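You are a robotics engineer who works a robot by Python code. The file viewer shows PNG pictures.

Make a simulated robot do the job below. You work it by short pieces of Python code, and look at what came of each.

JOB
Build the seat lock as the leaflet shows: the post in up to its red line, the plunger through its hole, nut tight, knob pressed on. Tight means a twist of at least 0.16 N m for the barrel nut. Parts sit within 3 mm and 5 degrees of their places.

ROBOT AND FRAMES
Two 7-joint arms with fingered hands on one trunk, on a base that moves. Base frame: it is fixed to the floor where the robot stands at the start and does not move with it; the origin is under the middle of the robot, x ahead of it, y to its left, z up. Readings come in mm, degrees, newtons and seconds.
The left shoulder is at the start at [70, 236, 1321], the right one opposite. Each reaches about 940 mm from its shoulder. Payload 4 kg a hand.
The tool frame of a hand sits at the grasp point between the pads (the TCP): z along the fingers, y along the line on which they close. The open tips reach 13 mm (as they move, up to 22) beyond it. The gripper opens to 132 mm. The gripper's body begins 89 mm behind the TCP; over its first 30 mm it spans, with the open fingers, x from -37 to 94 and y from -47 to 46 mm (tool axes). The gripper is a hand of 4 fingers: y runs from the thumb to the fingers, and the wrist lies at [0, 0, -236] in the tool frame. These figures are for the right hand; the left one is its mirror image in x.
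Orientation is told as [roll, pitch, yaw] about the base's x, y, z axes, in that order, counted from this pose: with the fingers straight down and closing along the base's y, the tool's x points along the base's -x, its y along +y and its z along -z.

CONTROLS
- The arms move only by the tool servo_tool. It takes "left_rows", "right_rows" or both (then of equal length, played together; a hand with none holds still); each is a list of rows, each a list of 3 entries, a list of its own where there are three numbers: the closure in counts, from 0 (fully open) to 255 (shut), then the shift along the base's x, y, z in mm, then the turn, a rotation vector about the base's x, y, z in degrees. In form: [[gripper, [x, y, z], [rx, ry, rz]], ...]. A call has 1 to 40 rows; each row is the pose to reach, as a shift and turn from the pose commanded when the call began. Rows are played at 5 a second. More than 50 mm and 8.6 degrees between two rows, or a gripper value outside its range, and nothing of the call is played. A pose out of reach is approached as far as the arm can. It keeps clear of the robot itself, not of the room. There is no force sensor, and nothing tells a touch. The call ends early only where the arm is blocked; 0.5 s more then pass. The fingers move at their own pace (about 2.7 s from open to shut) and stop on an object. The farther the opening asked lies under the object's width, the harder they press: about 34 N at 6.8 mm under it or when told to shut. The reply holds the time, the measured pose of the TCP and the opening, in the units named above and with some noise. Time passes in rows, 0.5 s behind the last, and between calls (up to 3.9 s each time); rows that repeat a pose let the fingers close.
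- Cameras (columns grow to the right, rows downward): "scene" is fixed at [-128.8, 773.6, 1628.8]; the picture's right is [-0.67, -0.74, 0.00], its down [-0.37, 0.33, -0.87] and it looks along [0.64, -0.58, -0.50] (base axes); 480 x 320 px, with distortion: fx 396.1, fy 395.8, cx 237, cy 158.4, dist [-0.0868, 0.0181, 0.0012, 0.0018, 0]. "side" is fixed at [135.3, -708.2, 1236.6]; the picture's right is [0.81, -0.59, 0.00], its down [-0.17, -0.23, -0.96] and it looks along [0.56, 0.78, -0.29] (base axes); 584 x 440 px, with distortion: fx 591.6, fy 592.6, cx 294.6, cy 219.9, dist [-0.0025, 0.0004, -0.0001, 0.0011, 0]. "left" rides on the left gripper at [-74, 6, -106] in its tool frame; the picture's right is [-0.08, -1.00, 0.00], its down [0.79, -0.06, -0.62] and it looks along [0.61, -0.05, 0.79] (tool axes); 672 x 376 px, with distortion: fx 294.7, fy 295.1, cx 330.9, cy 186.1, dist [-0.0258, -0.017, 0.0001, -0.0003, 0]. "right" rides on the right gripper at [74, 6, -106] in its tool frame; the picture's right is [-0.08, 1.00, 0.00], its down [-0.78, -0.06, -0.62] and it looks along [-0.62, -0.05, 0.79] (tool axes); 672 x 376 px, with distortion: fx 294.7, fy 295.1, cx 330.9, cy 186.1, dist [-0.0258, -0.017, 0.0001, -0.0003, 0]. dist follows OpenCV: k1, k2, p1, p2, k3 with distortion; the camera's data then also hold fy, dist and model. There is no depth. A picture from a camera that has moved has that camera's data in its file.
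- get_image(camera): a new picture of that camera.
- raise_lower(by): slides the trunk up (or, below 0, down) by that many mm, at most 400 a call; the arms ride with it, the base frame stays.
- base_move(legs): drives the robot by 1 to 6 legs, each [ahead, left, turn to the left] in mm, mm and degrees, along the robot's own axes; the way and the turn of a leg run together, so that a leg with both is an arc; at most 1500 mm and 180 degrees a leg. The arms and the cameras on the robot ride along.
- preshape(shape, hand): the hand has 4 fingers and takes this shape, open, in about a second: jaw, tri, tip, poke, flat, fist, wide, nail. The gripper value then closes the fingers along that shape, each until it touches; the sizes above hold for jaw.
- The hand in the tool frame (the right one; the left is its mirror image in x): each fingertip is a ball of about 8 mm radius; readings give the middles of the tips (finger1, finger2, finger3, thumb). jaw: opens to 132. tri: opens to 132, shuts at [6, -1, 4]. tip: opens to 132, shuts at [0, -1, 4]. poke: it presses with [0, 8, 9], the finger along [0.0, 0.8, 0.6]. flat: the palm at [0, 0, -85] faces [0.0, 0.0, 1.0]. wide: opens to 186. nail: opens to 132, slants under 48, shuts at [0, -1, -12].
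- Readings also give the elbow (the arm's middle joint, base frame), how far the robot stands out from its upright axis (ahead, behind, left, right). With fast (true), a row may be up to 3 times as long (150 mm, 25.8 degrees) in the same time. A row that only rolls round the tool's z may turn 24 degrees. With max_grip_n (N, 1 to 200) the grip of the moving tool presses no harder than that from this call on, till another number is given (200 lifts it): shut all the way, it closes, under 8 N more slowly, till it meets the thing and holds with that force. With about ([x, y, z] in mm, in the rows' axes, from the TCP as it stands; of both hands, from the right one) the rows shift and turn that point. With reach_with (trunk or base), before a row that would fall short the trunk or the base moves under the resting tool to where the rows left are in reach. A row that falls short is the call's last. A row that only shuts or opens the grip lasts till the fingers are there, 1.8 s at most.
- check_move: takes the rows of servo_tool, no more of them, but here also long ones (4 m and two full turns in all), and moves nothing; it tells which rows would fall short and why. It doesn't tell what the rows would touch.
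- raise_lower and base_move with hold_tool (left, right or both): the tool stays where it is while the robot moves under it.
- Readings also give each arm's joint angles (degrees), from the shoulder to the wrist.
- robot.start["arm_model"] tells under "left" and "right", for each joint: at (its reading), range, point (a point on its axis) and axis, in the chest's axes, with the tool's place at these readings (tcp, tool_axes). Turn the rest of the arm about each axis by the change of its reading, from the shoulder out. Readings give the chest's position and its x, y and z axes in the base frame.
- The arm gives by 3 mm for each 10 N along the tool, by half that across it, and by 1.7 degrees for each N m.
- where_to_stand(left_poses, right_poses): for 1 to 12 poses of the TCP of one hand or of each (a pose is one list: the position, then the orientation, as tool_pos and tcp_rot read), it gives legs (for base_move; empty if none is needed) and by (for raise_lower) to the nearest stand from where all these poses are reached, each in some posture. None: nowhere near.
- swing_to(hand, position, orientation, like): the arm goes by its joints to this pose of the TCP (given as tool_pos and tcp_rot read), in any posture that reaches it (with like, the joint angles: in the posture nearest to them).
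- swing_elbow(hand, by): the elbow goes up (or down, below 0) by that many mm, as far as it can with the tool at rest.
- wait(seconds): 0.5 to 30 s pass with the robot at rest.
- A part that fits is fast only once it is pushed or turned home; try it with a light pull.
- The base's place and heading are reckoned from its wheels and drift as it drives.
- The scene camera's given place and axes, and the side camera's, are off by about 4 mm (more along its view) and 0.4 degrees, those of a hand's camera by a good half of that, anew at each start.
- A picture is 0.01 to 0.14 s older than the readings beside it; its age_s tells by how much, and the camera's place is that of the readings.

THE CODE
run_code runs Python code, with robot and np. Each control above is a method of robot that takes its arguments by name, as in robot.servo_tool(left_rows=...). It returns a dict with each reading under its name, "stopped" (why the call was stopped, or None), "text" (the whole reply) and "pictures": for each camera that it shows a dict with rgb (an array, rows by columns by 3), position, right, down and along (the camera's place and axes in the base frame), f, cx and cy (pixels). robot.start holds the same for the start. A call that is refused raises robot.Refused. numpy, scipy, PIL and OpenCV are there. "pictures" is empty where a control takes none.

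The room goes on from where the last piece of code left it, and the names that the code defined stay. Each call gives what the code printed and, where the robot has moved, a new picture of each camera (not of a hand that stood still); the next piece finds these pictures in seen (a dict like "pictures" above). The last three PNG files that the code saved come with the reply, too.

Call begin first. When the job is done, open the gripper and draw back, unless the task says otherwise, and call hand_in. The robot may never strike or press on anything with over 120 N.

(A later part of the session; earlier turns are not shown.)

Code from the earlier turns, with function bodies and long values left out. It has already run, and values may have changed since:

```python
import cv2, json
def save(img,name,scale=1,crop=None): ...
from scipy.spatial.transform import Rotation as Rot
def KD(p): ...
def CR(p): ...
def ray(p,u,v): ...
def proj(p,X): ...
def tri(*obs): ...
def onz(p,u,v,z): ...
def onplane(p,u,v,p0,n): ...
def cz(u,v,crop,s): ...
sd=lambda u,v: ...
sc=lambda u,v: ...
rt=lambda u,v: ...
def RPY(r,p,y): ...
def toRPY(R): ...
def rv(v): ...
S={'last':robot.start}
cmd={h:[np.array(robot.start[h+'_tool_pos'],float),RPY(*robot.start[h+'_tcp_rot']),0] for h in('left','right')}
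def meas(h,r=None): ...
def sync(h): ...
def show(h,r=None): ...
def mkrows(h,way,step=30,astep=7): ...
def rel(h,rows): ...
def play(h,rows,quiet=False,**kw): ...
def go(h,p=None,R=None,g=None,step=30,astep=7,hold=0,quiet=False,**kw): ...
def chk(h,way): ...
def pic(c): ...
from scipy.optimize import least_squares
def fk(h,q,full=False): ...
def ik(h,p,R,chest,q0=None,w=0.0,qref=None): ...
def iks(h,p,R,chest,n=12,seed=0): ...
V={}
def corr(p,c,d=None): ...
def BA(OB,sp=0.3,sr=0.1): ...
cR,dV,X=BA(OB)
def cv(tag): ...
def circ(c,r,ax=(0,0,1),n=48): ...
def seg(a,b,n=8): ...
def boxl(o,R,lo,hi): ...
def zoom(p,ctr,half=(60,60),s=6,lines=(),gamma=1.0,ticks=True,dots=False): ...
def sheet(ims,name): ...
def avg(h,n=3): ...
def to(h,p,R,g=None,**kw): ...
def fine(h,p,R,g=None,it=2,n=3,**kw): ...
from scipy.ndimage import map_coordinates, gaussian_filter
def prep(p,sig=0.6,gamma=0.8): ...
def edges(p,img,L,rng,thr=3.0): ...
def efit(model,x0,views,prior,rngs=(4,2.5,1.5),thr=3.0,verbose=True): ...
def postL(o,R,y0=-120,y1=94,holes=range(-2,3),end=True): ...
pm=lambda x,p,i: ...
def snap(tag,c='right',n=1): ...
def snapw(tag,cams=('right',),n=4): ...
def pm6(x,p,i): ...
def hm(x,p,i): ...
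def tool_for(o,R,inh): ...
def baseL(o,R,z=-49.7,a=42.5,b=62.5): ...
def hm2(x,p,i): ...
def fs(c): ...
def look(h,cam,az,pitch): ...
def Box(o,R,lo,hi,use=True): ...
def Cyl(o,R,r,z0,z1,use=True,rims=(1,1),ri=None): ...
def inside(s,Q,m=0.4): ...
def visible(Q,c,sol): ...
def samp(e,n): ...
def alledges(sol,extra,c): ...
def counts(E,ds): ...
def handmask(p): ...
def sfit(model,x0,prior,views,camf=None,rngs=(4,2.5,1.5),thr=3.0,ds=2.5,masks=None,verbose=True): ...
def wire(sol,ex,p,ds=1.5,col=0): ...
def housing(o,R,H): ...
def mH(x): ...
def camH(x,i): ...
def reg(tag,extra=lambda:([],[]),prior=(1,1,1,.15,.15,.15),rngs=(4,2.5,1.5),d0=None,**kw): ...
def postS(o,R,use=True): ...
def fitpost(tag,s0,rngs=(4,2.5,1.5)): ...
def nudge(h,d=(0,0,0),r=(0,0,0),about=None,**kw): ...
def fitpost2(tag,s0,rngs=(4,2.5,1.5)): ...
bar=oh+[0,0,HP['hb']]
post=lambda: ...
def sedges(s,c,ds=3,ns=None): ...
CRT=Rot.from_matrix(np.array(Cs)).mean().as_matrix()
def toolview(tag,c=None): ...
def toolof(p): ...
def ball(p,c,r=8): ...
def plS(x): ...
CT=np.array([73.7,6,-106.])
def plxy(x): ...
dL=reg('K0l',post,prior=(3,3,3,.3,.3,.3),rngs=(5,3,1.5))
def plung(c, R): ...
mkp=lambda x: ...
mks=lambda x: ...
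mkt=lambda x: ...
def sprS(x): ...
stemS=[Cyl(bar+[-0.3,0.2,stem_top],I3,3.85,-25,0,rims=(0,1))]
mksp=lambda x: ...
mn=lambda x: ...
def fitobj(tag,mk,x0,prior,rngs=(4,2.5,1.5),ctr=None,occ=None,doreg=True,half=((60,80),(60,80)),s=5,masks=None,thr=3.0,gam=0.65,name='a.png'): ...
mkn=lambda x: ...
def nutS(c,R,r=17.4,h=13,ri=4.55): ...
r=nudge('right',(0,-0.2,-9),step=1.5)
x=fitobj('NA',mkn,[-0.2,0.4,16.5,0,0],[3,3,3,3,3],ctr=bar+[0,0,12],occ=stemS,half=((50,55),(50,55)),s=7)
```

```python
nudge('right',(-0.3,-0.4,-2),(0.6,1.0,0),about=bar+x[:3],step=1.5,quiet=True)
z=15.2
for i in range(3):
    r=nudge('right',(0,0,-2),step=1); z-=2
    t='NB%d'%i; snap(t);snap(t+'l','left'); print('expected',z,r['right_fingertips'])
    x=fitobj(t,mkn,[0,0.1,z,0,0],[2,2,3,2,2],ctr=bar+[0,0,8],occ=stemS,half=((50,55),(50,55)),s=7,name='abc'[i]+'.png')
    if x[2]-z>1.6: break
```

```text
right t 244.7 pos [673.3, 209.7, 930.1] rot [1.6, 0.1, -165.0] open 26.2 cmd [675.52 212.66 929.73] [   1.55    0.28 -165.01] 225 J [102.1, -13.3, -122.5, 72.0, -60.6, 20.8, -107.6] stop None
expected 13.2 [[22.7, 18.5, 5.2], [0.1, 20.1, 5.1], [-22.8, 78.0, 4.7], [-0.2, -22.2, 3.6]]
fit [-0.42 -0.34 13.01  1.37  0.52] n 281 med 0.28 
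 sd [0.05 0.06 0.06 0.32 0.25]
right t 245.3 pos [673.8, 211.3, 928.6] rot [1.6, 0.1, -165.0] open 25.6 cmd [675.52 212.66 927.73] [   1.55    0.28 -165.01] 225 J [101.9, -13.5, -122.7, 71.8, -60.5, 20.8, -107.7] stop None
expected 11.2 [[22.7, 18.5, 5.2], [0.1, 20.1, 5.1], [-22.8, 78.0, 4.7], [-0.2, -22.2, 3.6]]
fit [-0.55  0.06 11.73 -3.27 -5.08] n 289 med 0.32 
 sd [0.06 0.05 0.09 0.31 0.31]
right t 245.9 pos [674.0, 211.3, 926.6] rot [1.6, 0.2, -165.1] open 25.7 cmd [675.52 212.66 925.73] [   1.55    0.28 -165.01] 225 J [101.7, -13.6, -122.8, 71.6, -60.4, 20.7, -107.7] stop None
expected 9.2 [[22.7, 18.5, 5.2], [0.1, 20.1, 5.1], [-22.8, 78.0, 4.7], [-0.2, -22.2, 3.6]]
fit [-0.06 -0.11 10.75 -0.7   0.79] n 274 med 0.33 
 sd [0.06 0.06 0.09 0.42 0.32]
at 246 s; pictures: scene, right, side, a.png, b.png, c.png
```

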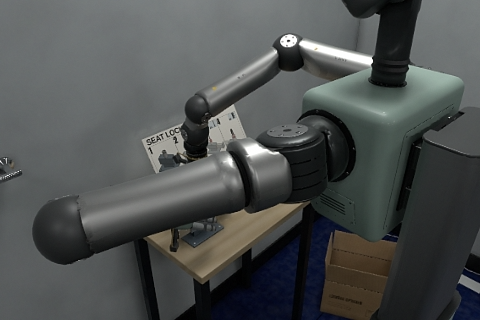

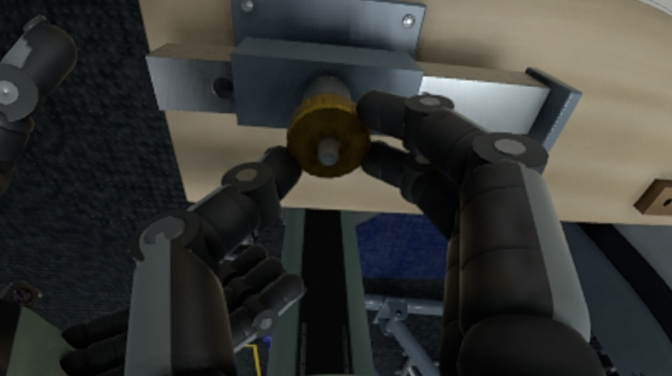

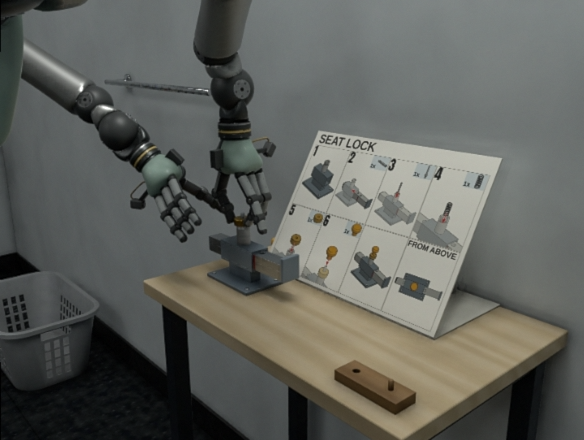

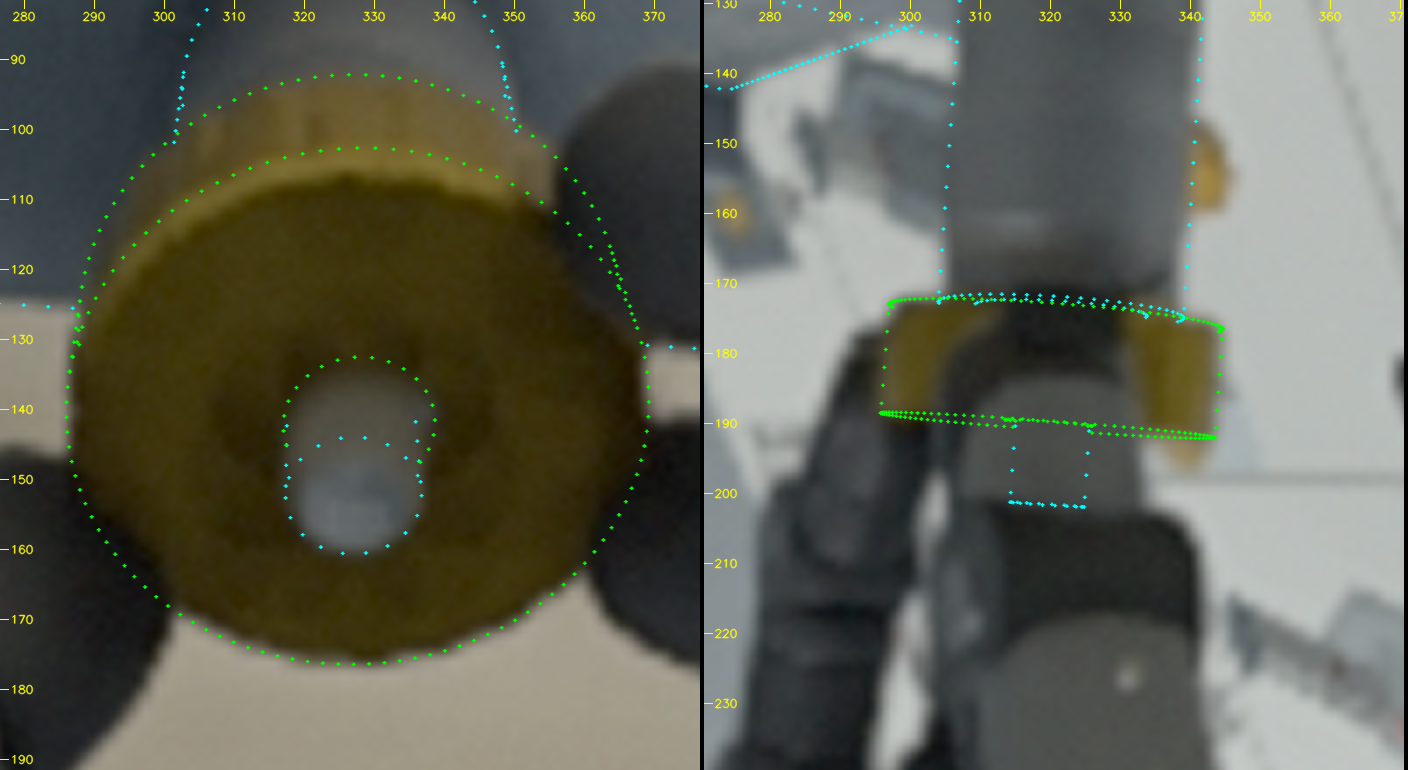

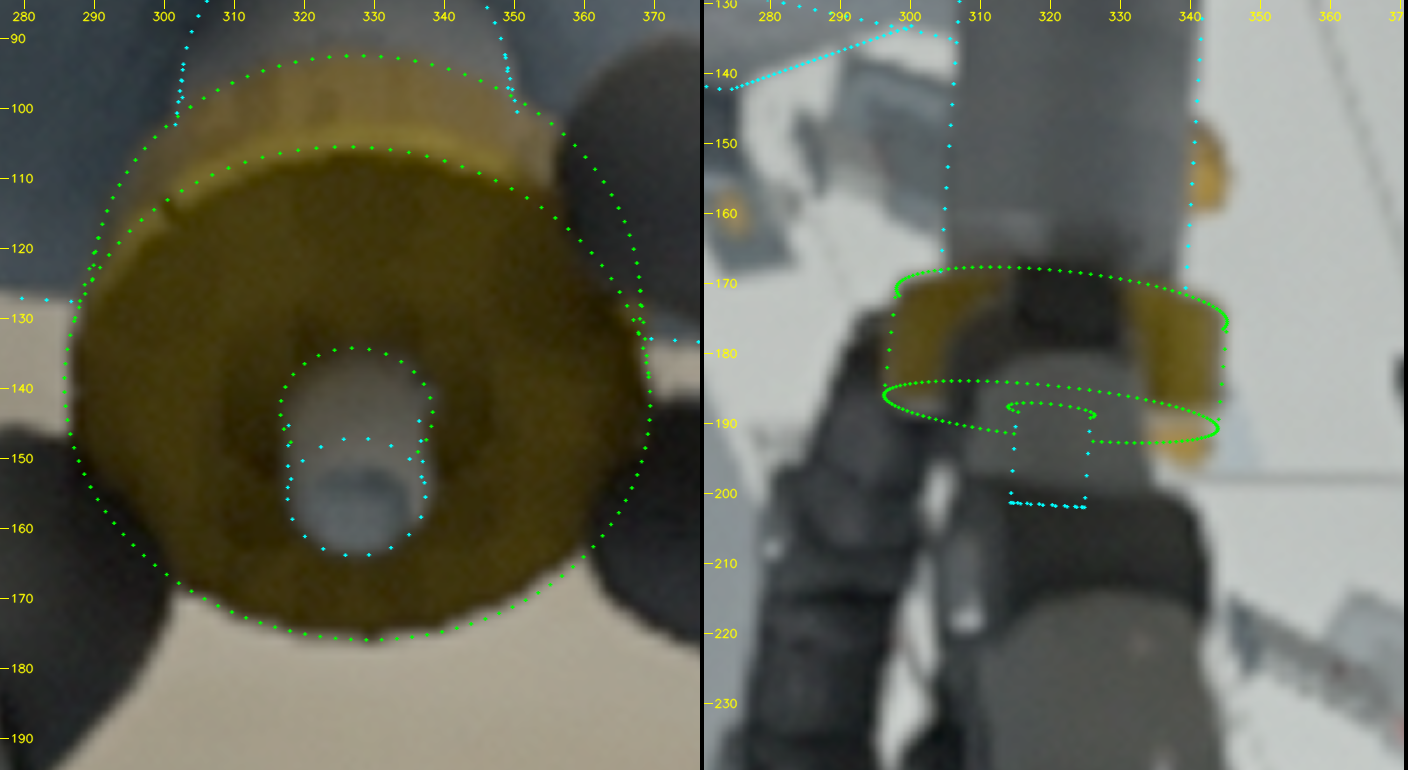

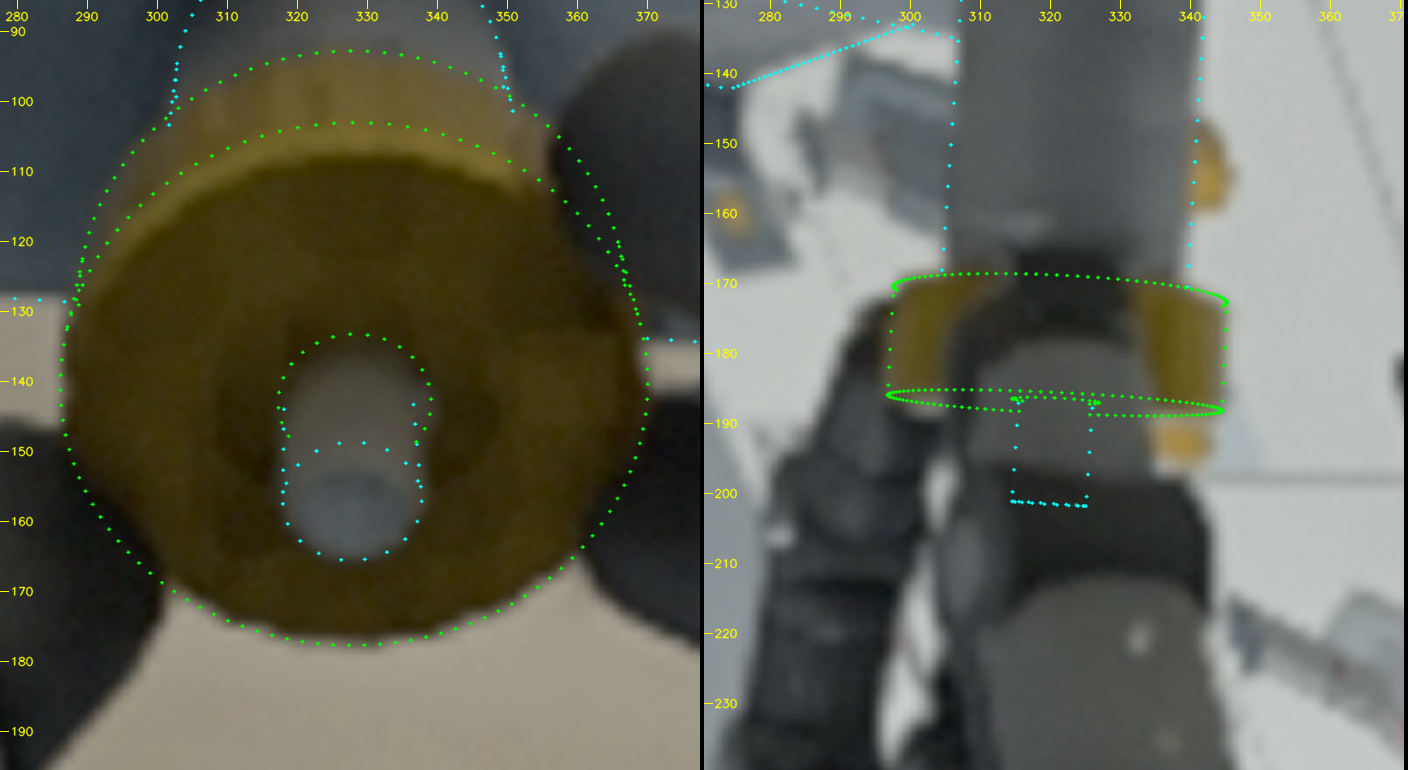

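```python
def regtool(tag):
    q=corr(V[tag],np.zeros(6),dV.get(tag)); R=CR(q)@CRT.T; return q['position']-R@CT,R
for t in('NB0','NB2'):
    tp,tR=regtool(t); print(t,tp,toRPY(tR),tR.T@(bar+[0,0,9]-tp))
NT=tR.T@(bar+[0,0,9]-tp)
nudge('left',(-50,66,0),step=15)
axc=cmd['right'][0]+cmd['right'][1]@NT; print('axis in commanded frame',axc,axc-bar)
yawc=195.
def turn(deg,dz=0,astep=6,**kw):
    global yawc
    p,R,g=cmd['right']; n=int(np.ceil(abs(deg)/astep)); a=np.array([axc[0],axc[1],p[2]])
    rows=[(g,a+rv([0,0,deg*i/n])@(p-a)+[0,0,dz*i/n],rv([0,0,deg*i/n])@R) for i in range(1,n+1)]
    yawc+=deg
    return play('right',rows,**kw)
snap('T0');snap('T0l','left')
r=turn(-45,-0.2);snap('T1');snap('T1l','left');print(r['right_fingertips'])
r=turn(-45,-0.2);snap('T2');snap('T2l','left');print(r['right_fingertips'])
sheet([zoom(t,(329,140),(50,50),4,[],0.6) for t in('T0','T1','T2')],'a.png')
sheet([zoom(t,bar,(35,35),6,[],0.7) for t in('T0l','T1l','T2l')],'b.png')
```

```text
NB0 [673.69 211.54 931.03] [   1.46    0.06 -165.69] [10.81 -0.52  5.98]
NB2 [673.84 211.81 927.72] [   1.54    0.17 -165.7 ] [10.6  -0.21  2.69]
left t 247.8 pos [590.2, 345.9, 919.2] rot [0.4, 48.1, 127.3] open 131.7 cmd [591.09 346.72 918.12] [  0.  48. 127.] 0 J [76.3, 85.5, -116.1, 126.0, -11.9, -2.1, -29.4] stop None
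axis in commanded frame [685.73 215.53 923.08] [1.65 0.97 7.03]
right t 249.8 pos [674.8, 219.8, 926.2] rot [1.9, -0.1, 149.8] open 26.2 cmd [676.48 220.73 925.53] [  1.55   0.28 149.99] 225 J [95.8, -13.6, -114.9, 64.5, -70.0, 16.6, -70.5] stop None
[[22.7, 18.5, 5.2], [0.7, 19.8, 5.5], [-22.8, 78.0, 4.7], [-0.2, -22.2, 3.6]]
right t 251.7 pos [680.8, 223.7, 927.8] rot [1.8, 0.2, 104.8] open 25.8 cmd [682.86 225.75 925.33] [  1.55   0.28 104.99] 225 J [93.0, -14.0, -111.8, 59.5, -72.8, 15.2, -30.0] stop None
[[22.7, 18.5, 5.2], [0.7, 19.8, 5.5], [-22.8, 78.0, 4.7], [-0.2, -22.2, 3.6]]
at 252 s; pictures: scene, right, left, side, a.png, b.png
```

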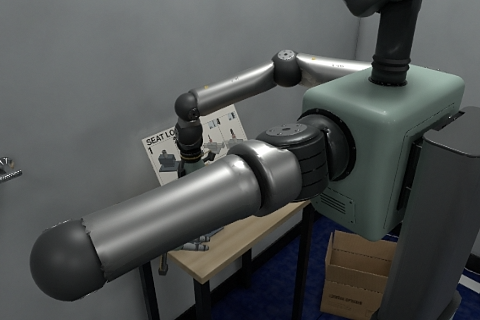

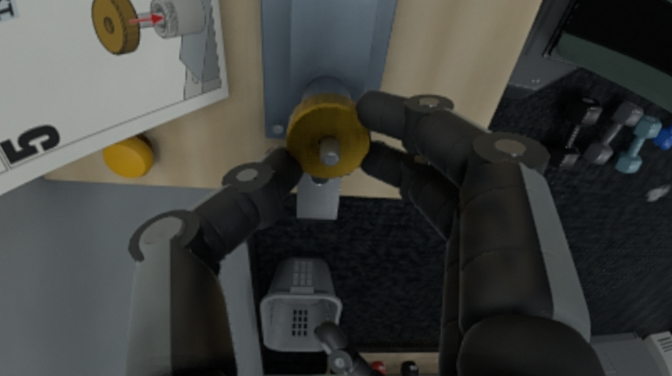

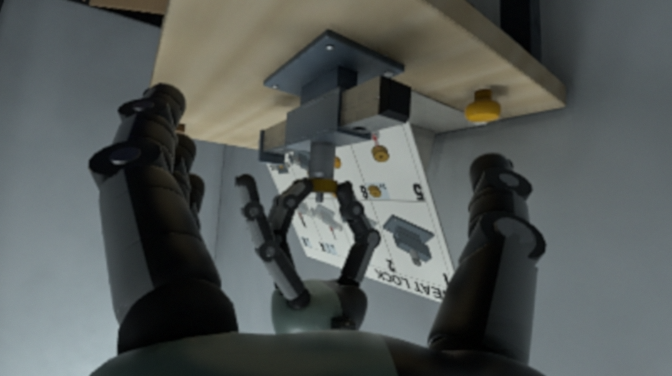

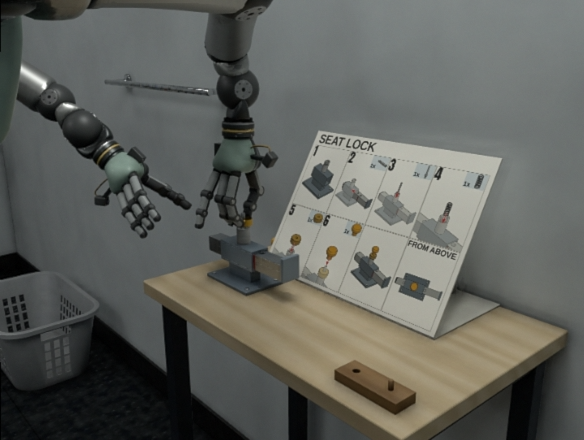

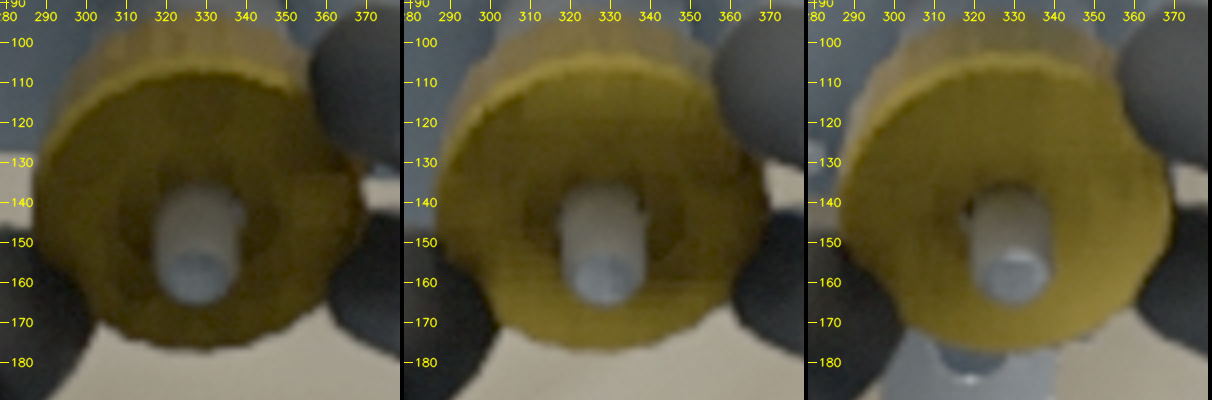

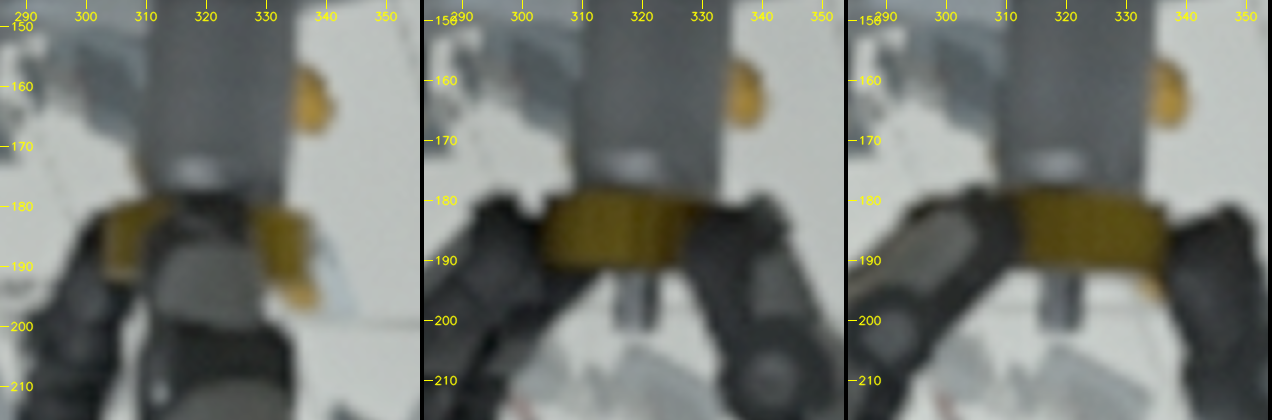

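```python
def nutz(tag,z0,tilt=0.01):
    t=tag+'l'; s2,e2=post()
    occ=[dict(mkn([0,0,z0,0,0])[0][0],use=False)]
    reg(t,lambda:(s2+occ,e2),prior=(2.5,2.5,2.5,.2,.2,.2),verbose=False,rngs=(4,2.5,1.5),d0=dL)
    p=cv(t); a=np.asarray(p['rgb'],float); Y=(a[...,0]+a[...,1])/2-a[...,2]
    c=p['position']-bar; c[2]=0;c/=np.linalg.norm(c); s=np.array([-c[1],c[0],0]); zs=np.arange(-12,20,0.1); out=[]
    for u in np.arange(-14,14.1,2):
        Q=bar+s*u+c*np.sqrt(17.4**2-u*u)+np.outer(zs,[0,0,1]); uv=proj(p,Q); y=map_coordinates(Y,[uv[:,1],uv[:,0]],order=1)
        m=np.median(y[(zs>z0-9)&(zs<z0-4)])
        if m<25: continue
        i=np.searchsorted(zs,z0-6.5); j=i
        while i>0 and y[i]>m/2: i-=1
        while j<len(zs)-1 and y[j]>m/2: j+=1
        out.append((u,zs[i],zs[j]))
    out=np.array(out); 
    if len(out)==0: print(tag,'hidden'); return z0
    b=np.median(out[:,1]); tp=np.median(out[:,2]); print(tag,'nut bottom %.1f top %.1f n %d'%(b,tp,len(out))); return tp
for t in('T0','T1','T2'): nutz(t,10.5)
for i,d in enumerate((-55,-55,-55)):
    r=turn(d,d/360*1.5); t='T%d'%(3+i); snap(t);snap(t+'l','left'); nutz(t,10)
sheet([zoom(t,(329,140),(50,50),4,[],0.6) for t in('T3','T4','T5')],'a.png')
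sheet([zoom(t,bar,(35,35),6,[],0.7) for t in('T3l','T4l','T5l')],'b.png')
```

```text
T0 nut bottom -1.4 top 10.9 n 6
T1 nut bottom -1.4 top 10.6 n 9
T2 nut bottom -1.7 top 10.4 n 11
right t 254.1 pos [692.2, 222.3, 923.8] rot [1.8, 0.2, 50.0] open 26.3 cmd [692.45 223.75 925.1 ] [ 1.55  0.28 49.99] 225 J [93.4, -12.6, -112.4, 59.9, -70.5, 15.9, 24.5] stop None
T3 hidden
right t 256.4 pos [696.3, 213.6, 923.5] rot [1.6, 0.2, -5.2] open 26.7 cmd [696.32 214.74 924.87] [ 1.55  0.28 -5.01] 225 J [92.4, -9.5, -109.5, 62.9, -71.4, 11.5, 79.2] stop None
T4 nut bottom -2.0 top 12.0 n 6
right t 258.8 pos [692.9, 203.2, 925.5] rot [1.5, 0.1, -60.2] open 26.1 cmd [691.16 206.41 924.64] [  1.55   0.28 -60.01] 225 J [92.3, -7.5, -108.3, 67.3, -72.3, 8.0, 136.1] stop None
T5 nut bottom -2.2 top 9.8 n 14
at 259 s; pictures: scene, right, side, a.png, b.png
```

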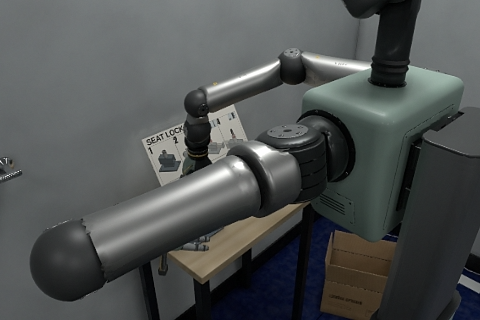

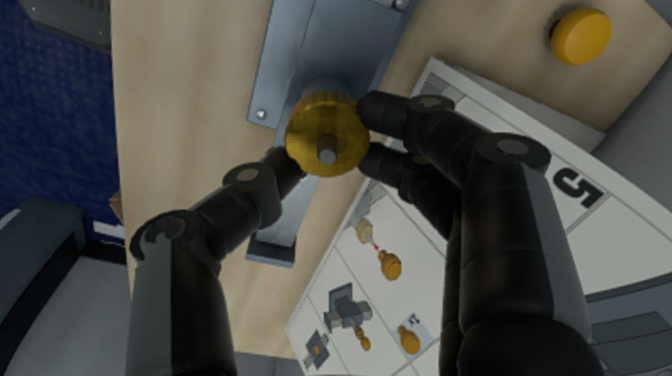

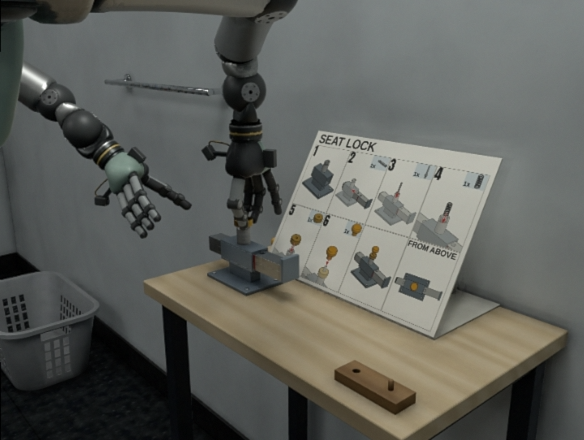

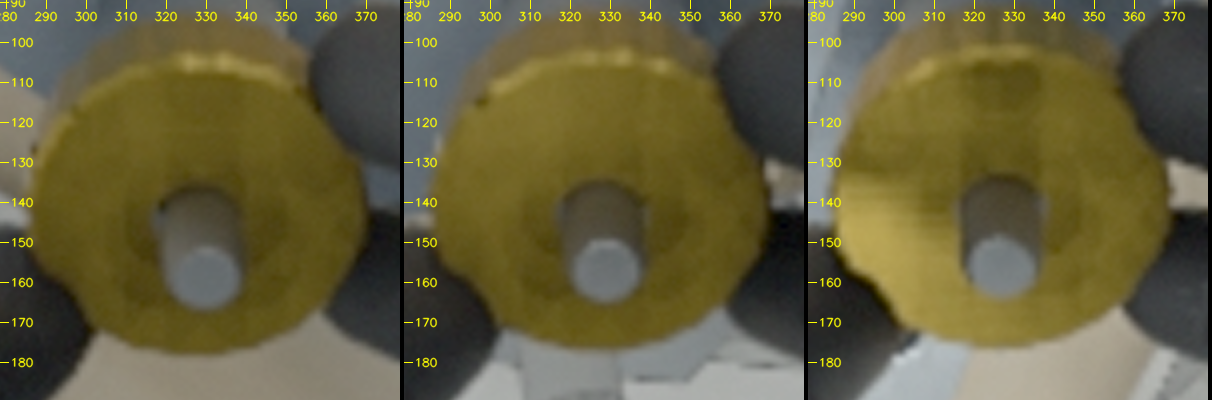

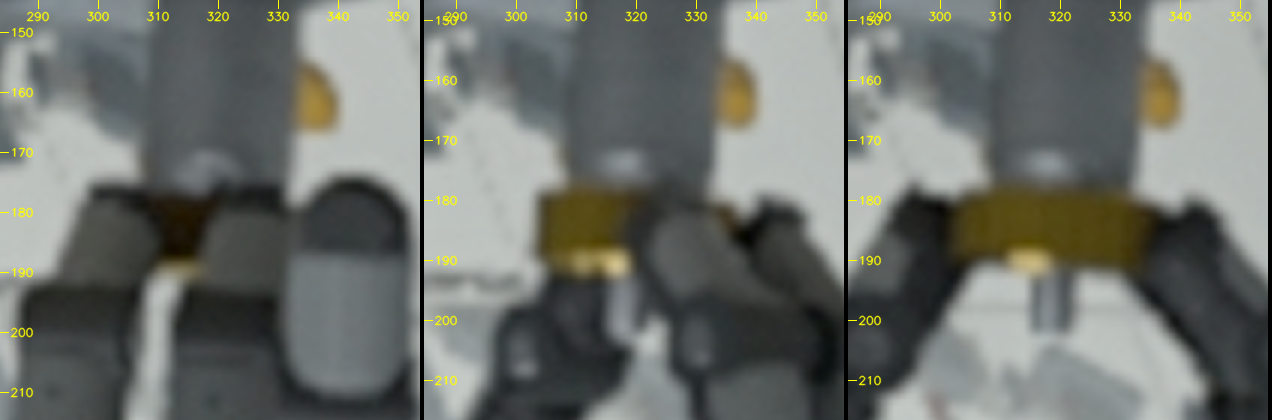

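```python
def lag():
    p,R=meas('right'); return Rot.from_matrix(R@cmd['right'][1].T).as_rotvec(degrees=True)[2]
def rewind(to_yaw=228,dz=0):
    go('right',g=165,hold=3,quiet=True)
    r=turn(to_yaw-yawc,dz,astep=8.4,quiet=True); print('rewound: J',r['right_joint angles'],'lag %.2f'%lag(),r['stopped'])
def stroke(tag,ztop,N=10,ends=(135,40,-58)):
    r=go('right',g=225,hold=7,max_grip_n=N,quiet=True); print('grip',r['right_opening'],r['right_fingertips'],'lag %.2f'%lag())
    snap(tag+'g')
    for i,e in enumerate(ends):
        d=e-yawc; r=turn(d,d/360*1.5,quiet=True); t=tag+str(i); snap(t);snap(t+'l','left')
        print(' yaw',e,'lag %.2f'%lag(),r['right_tool_pos'],r['right_opening'],r['right_fingertips'],r['stopped'])
        if e>100 or e<-20: ztop=nutz(t,ztop)
        if r['stopped']: break
    sheet([zoom(t,(329,140),(50,50),3,[],0.6) for t in [tag+'g']+[tag+str(j) for j in range(i+1)]],'a.png')
    sheet([zoom(t,bar,(35,35),6,[],0.7) for t in (tag+'0l',tag+str(i)+'l')],'b.png')
    return ztop
rewind(228,-1.0)
zt=stroke('U',9.7)
```

```text
rewound: J [103.4, -13.3, -125.6, 73.7, -56.6, 21.3, -138.7] lag 0.11 None
grip 26.2 [[23.0, 19.8, 5.2], [-0.3, 19.8, 4.8], [-23.3, 87.0, 0.2], [-0.2, -22.5, 2.6]] lag 0.01
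 yaw 135 lag 0.21 [676.0, 222.0, 924.6] 25.4 [[23.0, 19.8, 5.2], [-0.2, 18.4, 5.5], [-23.3, 87.0, 0.2], [0.1, -20.7, 3.2]] None
U0 nut bottom -2.4 top 9.9 n 9
 yaw 40 lag 0.01 [692.3, 222.0, 922.5] 24.4 [[23.0, 19.8, 5.2], [-0.2, 18.4, 5.5], [-23.3, 87.0, 0.2], [0.1, -20.7, 3.2]] None
 yaw -58 lag 0.21 [690.5, 203.7, 921.2] 24.8 [[22.7, 20.4, 3.7], [-0.2, 18.4, 5.5], [-23.3, 87.0, 0.2], [0.1, -20.7, 3.2]] None
U2 nut bottom -2.9 top 8.7 n 13
at 281 s; pictures: scene, side, a.png, b.png
```

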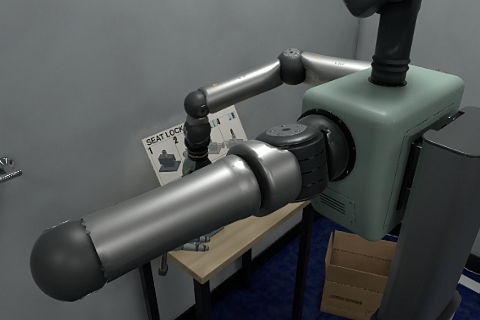

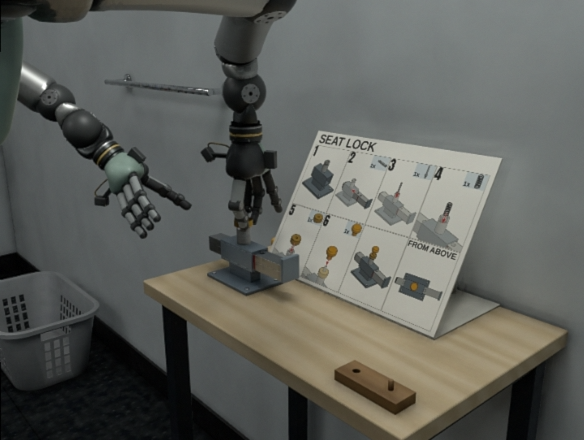

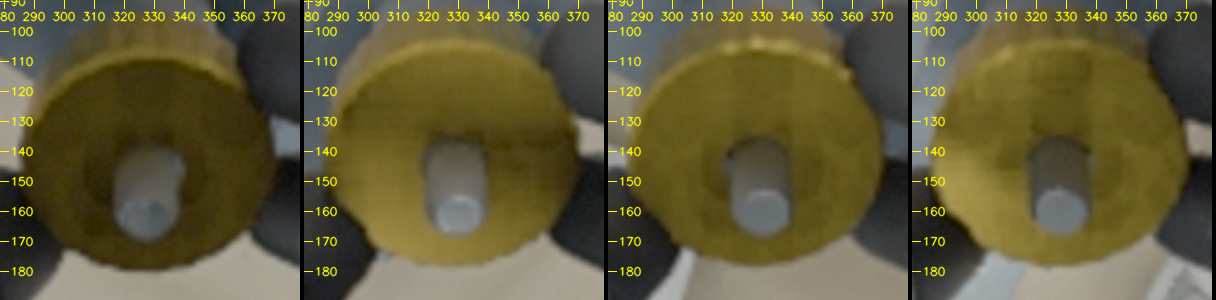

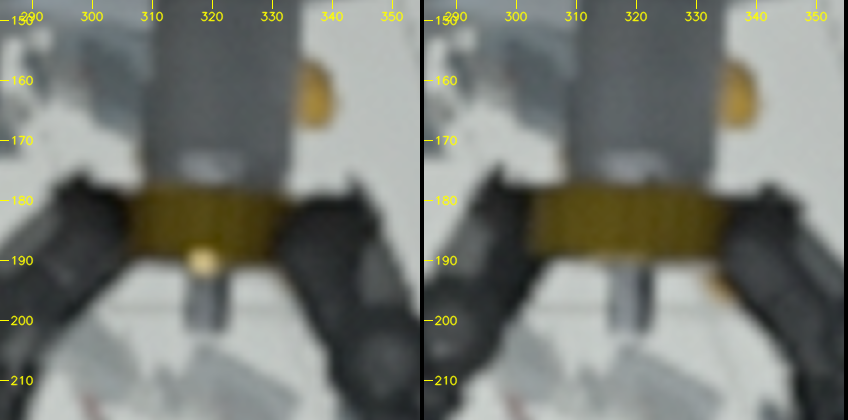

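```python
rewind(228,0.4); zt=stroke('W',zt)
rewind(228,0.3); zt=stroke('X',zt)
```

```text
rewound: J [101.6, -12.4, -123.5, 73.2, -59.0, 19.1, -140.2] lag -0.09 None
grip 25.0 [[22.2, 19.1, 5.1], [0.4, 20.0, 4.8], [-22.9, 78.2, 4.0], [-0.2, -21.8, 3.9]] lag -0.09
 yaw 135 lag -0.09 [675.8, 221.3, 924.0] 23.6 [[22.2, 19.1, 5.1], [0.4, 20.0, 4.8], [-22.9, 78.2, 4.0], [0.0, -21.0, 3.3]] None
W0 nut bottom -3.4 top 8.1 n 11
 yaw 40 lag -0.19 [692.9, 221.6, 921.0] 23.8 [[22.2, 19.1, 5.1], [0.4, 20.0, 4.8], [-22.9, 78.2, 4.0], [0.0, -21.0, 3.3]] None
 yaw -58 lag 0.21 [691.6, 202.9, 921.2] 24.3 [[22.2, 19.1, 5.1], [0.1, 19.6, 5.2], [-22.9, 78.2, 4.0], [0.0, -21.0, 3.3]] None
W2 nut bottom -4.2 top 8.2 n 13
rewound: J [102.3, -12.8, -124.1, 73.2, -58.5, 20.0, -139.9] lag 0.21 None
grip 24.9 [[23.7, 19.4, 5.0], [-1.0, 20.3, 4.5], [-22.1, 79.1, 2.0], [0.8, -22.5, 2.6]] lag -0.09
 yaw 135 lag -0.19 [676.2, 219.9, 922.7] 25.1 [[22.9, 19.0, 5.9], [-1.0, 20.3, 4.5], [-22.8, 78.2, 4.0], [0.8, -22.5, 2.6]] None
X0 nut bottom -4.5 top 6.9 n 9
 yaw 40 lag -0.09 [692.7, 222.0, 921.1] 25.0 [[22.9, 19.0, 5.9], [0.4, 18.9, 5.4], [-22.8, 78.2, 4.0], [0.2, -20.6, 2.8]] None
 yaw -58 lag -0.09 [690.5, 203.9, 920.2] 25.0 [[23.0, 19.3, 4.9], [0.4, 18.9, 5.4], [-22.8, 78.2, 4.0], [0.2, -20.6, 2.8]] None
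X2 nut bottom -5.5 top 7.1 n 13
at 328 s; pictures: scene, side, a.png, b.png
```

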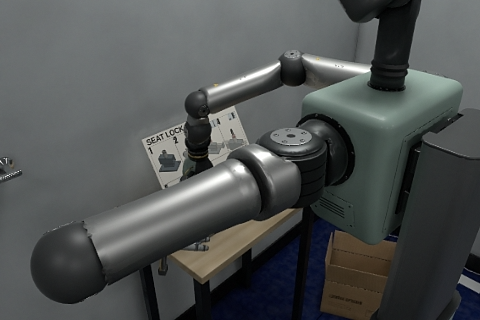

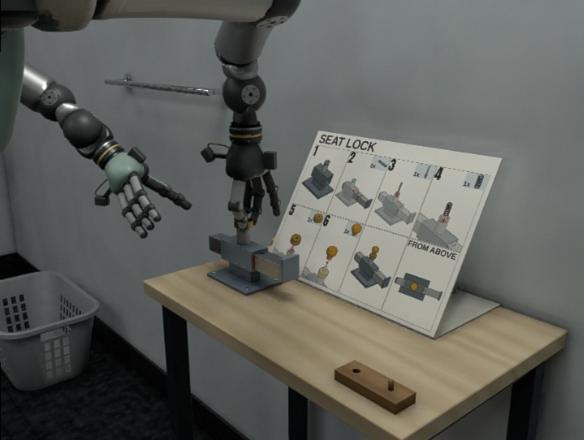

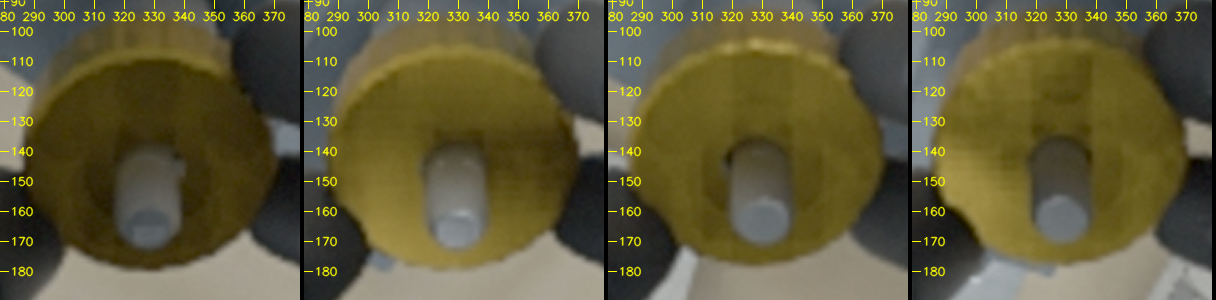

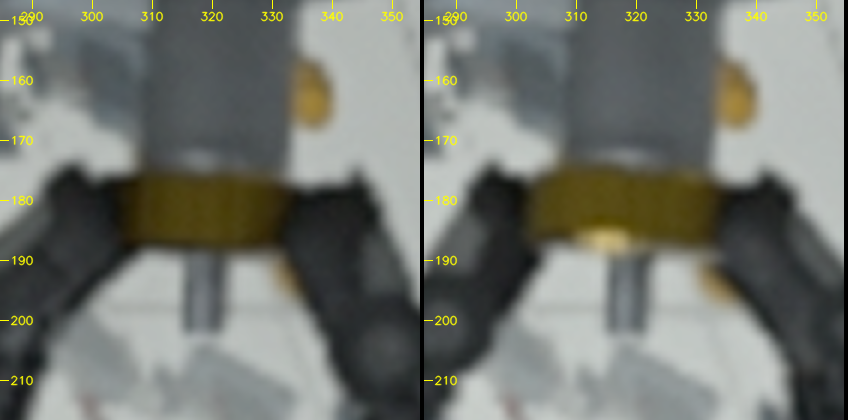

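```python
rewind(228,0.0); zt=stroke('Y',6.3)
rewind(228,0.0); zt=stroke('Z',5.2)
```

```text
rewound: J [103.3, -12.8, -124.9, 74.1, -57.2, 20.5, -138.7] lag 0.01 None
grip 27.7 [[22.4, 19.4, 3.9], [0.0, 19.8, 4.5], [-23.0, 88.8, -0.4], [-0.5, -21.6, 3.7]] lag 0.01
 yaw 135 lag 0.21 [676.9, 220.9, 919.0] 27.5 [[22.9, 20.1, 4.8], [0.4, 21.8, 4.6], [-23.0, 88.8, -0.4], [-0.5, -21.6, 3.7]] None
Y0 nut bottom -5.7 top 5.6 n 9
 yaw 40 lag -0.09 [694.0, 220.1, 919.4] 27.5 [[22.9, 20.1, 4.8], [-0.1, 19.5, 4.0], [-23.0, 88.8, -0.4], [-0.6, -21.0, 3.0]] None
 yaw -58 lag -0.19 [690.3, 202.5, 920.0] 25.2 [[22.9, 20.1, 4.8], [-0.3, 19.0, 5.3], [-23.0, 88.8, -0.4], [-0.6, -21.0, 3.0]] None
Y2 nut bottom -6.5 top 5.4 n 14
rewound: J [103.5, -13.3, -125.8, 73.9, -56.3, 21.3, -138.3] lag 0.01 None
grip 27.0 [[22.4, 20.0, 4.5], [-0.3, 21.0, 4.7], [-23.7, 79.9, 2.3], [-0.1, -23.1, 2.6]] lag -0.29
 yaw 135 lag 0.11 [676.6, 222.7, 919.6] 25.3 [[22.4, 20.1, 5.4], [-0.8, 19.1, 4.4], [-23.9, 77.5, 2.3], [-0.3, -21.1, 2.3]] None
Z0 nut bottom -7.3 top 4.9 n 9
 yaw 40 lag -0.09 [694.7, 224.0, 918.3] 25.2 [[22.4, 20.1, 5.4], [-1.1, 17.4, 3.8], [-23.9, 77.5, 2.3], [-0.5, -20.3, 3.8]] None
 yaw -58 lag 0.01 [694.8, 201.6, 918.3] 24.9 [[23.9, 20.4, 4.2], [0.1, 15.7, 3.7], [-23.9, 77.5, 2.3], [-0.2, -18.7, 2.9]] None
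Z2 nut bottom -7.3 top 5.6 n 14
at 374 s; pictures: scene, right, side, a.png, b.png
```

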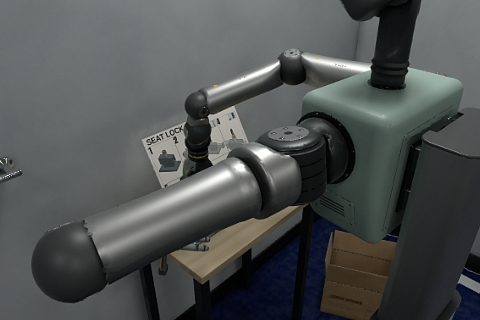

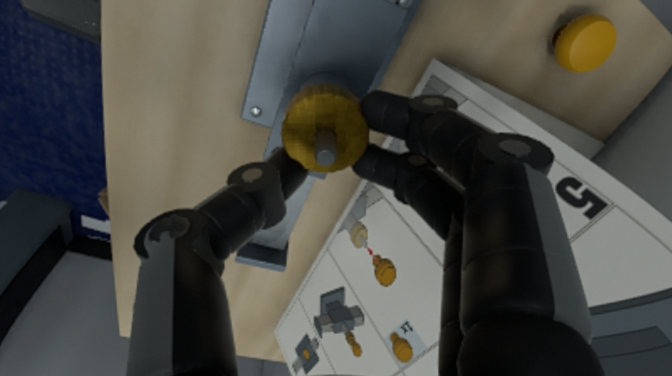

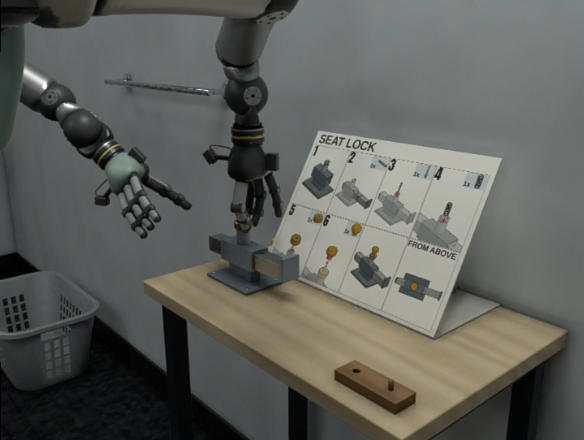

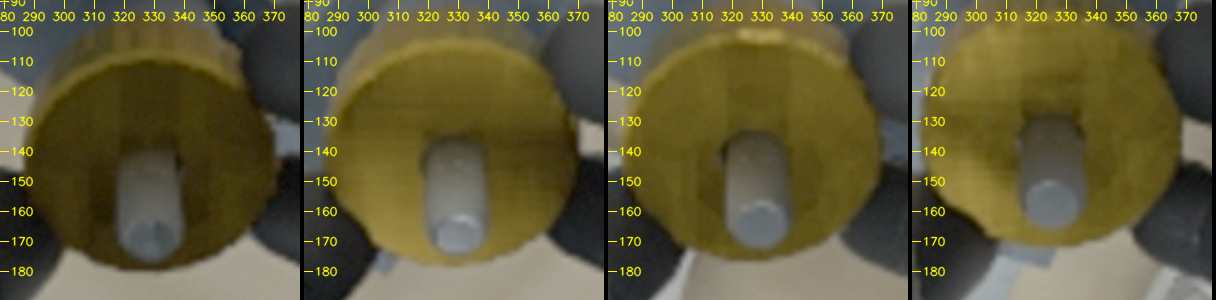

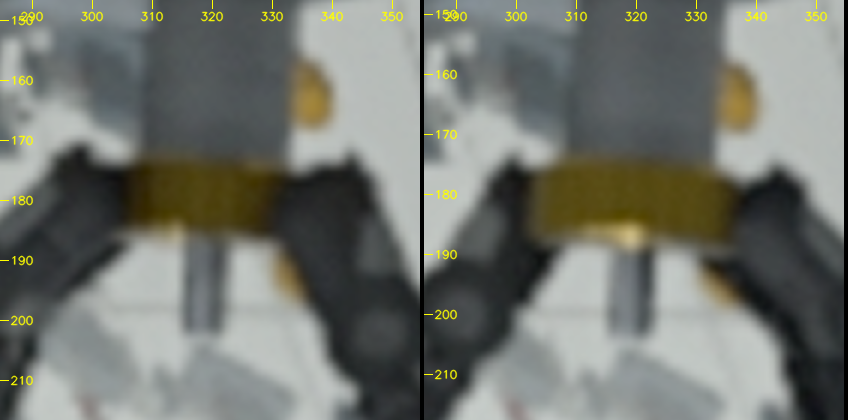

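```python
def camrot(a,b):
    # rotation about the vertical between two right-camera pictures taken from nearly the same place
    g=[cv2.GaussianBlur(cv2.cvtColor(np.asarray(V[t]['rgb']).astype(np.uint8),cv2.COLOR_RGB2GRAY),(0,0),0.8) for t in(a,b)]
    m=np.full(g[0].shape,255,np.uint8); m[80:,95:640]=0; m[60:,260:420]=0
    p0=cv2.goodFeaturesToTrack(g[0],200,0.01,6,mask=m); p1,st,er=cv2.calcOpticalFlowPyrLK(g[0],g[1],p0,None,winSize=(15,15),maxLevel=2)
    p0=p0[st[:,0]==1,0];p1=p1[st[:,0]==1,0]; q=cv(a)
    Xs=np.array([onz(q,*u,840) for u in p0])
    s=least_squares(lambda d:np.r_[(proj(corr(q,np.zeros(6),d),Xs)-p1).ravel()/0.15,d[:3]/1.0,d[3:5]/0.15],np.zeros(6),loss='cauchy')
    return s.x,len(p0)
snap('Za'); r0=S['last']; go('right',g=165,hold=3,quiet=True); snap('Zb')
print('10 N spring back',camrot('Za','Zb'),r0['right_joint angles'][6],S['last']['right_joint angles'][6])
r=turn(195-yawc,0.6,astep=8.4); snap('F0');snap('F0l','left')
r=go('right',g=235,hold=7,max_grip_n=24); print(r['right_fingertips'],lag()); snap('F1')
for i in range(3):
    r=turn(-10,0,astep=2.5); print(r['right_fingertips'],'lag',lag())
snap('F2'); j=r['right_joint angles'][6]
r=go('right',g=165,hold=3); snap('F3'); print('lag',lag())
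print('24 N spring back',camrot('F2','F3'),j,r['right_joint angles'][6])
turn(30,0,quiet=True); snap('F4');snap('F4l','left')
sheet([zoom(t,(329,140),(50,50),4,[],0.6) for t in('F1','F2')],'a.png')
sheet([zoom(t,(329,125),(45,35),8,[],0.6) for t in('F0','F4')],'b.png')
nutz('F0',5);nutz('F4',5)
```

```text
10 N spring back (array([-0.76,  0.65,  0.08,  0.18,  0.17,  0.23]), 74) 134.4 134.5
right t 382.2 pos [674.3, 210.1, 920.0] rot [1.9, 0.0, -164.7] open 47.1 cmd [675.52 212.66 918.98] [   1.55    0.28 -165.01] 165 J [101.5, -13.7, -122.7, 71.2, -61.0, 20.7, -108.5] stop None
right t 384.8 pos [673.8, 210.2, 919.0] rot [1.9, 0.0, -164.7] open 21.8 cmd [675.52 212.66 918.98] [   1.55    0.28 -165.01] 235 J [101.5, -13.7, -122.7, 71.2, -61.0, 20.8, -108.4] stop None
[[22.9, 17.6, 5.3], [-0.6, 18.1, 5.3], [-23.6, 80.7, 2.6], [0.1, -21.2, 2.9]] 0.30936372778096427
right t 385.9 pos [674.1, 212.8, 918.3] rot [1.8, 0.1, -174.5] open 21.7 cmd [675.17 214.48 918.98] [   1.55    0.28 -175.01] 235 J [100.2, -13.5, -120.9, 70.1, -63.2, 19.6, -100.2] stop None
[[22.9, 17.6, 5.3], [-0.6, 18.1, 5.3], [-23.6, 80.7, 2.6], [0.1, -21.2, 2.9]] lag 0.5093880554262027
right t 387.1 pos [674.3, 214.7, 917.9] rot [1.7, 0.1, 175.4] open 21.7 cmd [675.15 216.33 918.98] [  1.55   0.28 174.99] 235 J [98.9, -13.4, -119.0, 68.5, -65.3, 18.8, -91.8] stop None
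[[22.2, 16.4, 4.7], [-0.5, 20.1, 6.1], [-23.6, 80.7, 2.6], [0.1, -21.2, 2.9]] lag 0.40971829981557184
right t 388.2 pos [670.9, 215.4, 918.6] rot [1.9, 0.2, 165.4] open 21.2 cmd [675.45 218.15 918.98] [  1.55   0.28 164.99] 235 J [97.6, -13.2, -117.1, 67.6, -67.3, 17.5, -83.1] stop None
[[22.7, 18.0, 5.8], [-0.5, 16.8, 5.4], [-23.6, 80.7, 2.6], [0.1, -21.2, 2.9]] lag 0.40875273368649684
right t 390.2 pos [672.8, 215.7, 917.5] rot [1.6, 0.3, 165.2] open 47.4 cmd [675.45 218.15 918.98] [  1.55   0.28 164.99] 165 J [97.6, -13.1, -117.1, 67.5, -67.2, 17.3, -83.0] stop None
lag 0.2099608041394669
24 N spring back (array([-0.11, -0.47,  0.8 ,  0.11, -0.31, -0.48]), 153) -83.1 -83.0
F0 nut bottom -7.0 top 4.6 n 4
F4 nut bottom -7.0 top 5.0 n 5
at 392 s; pictures: scene, right, side, a.png, b.png
```

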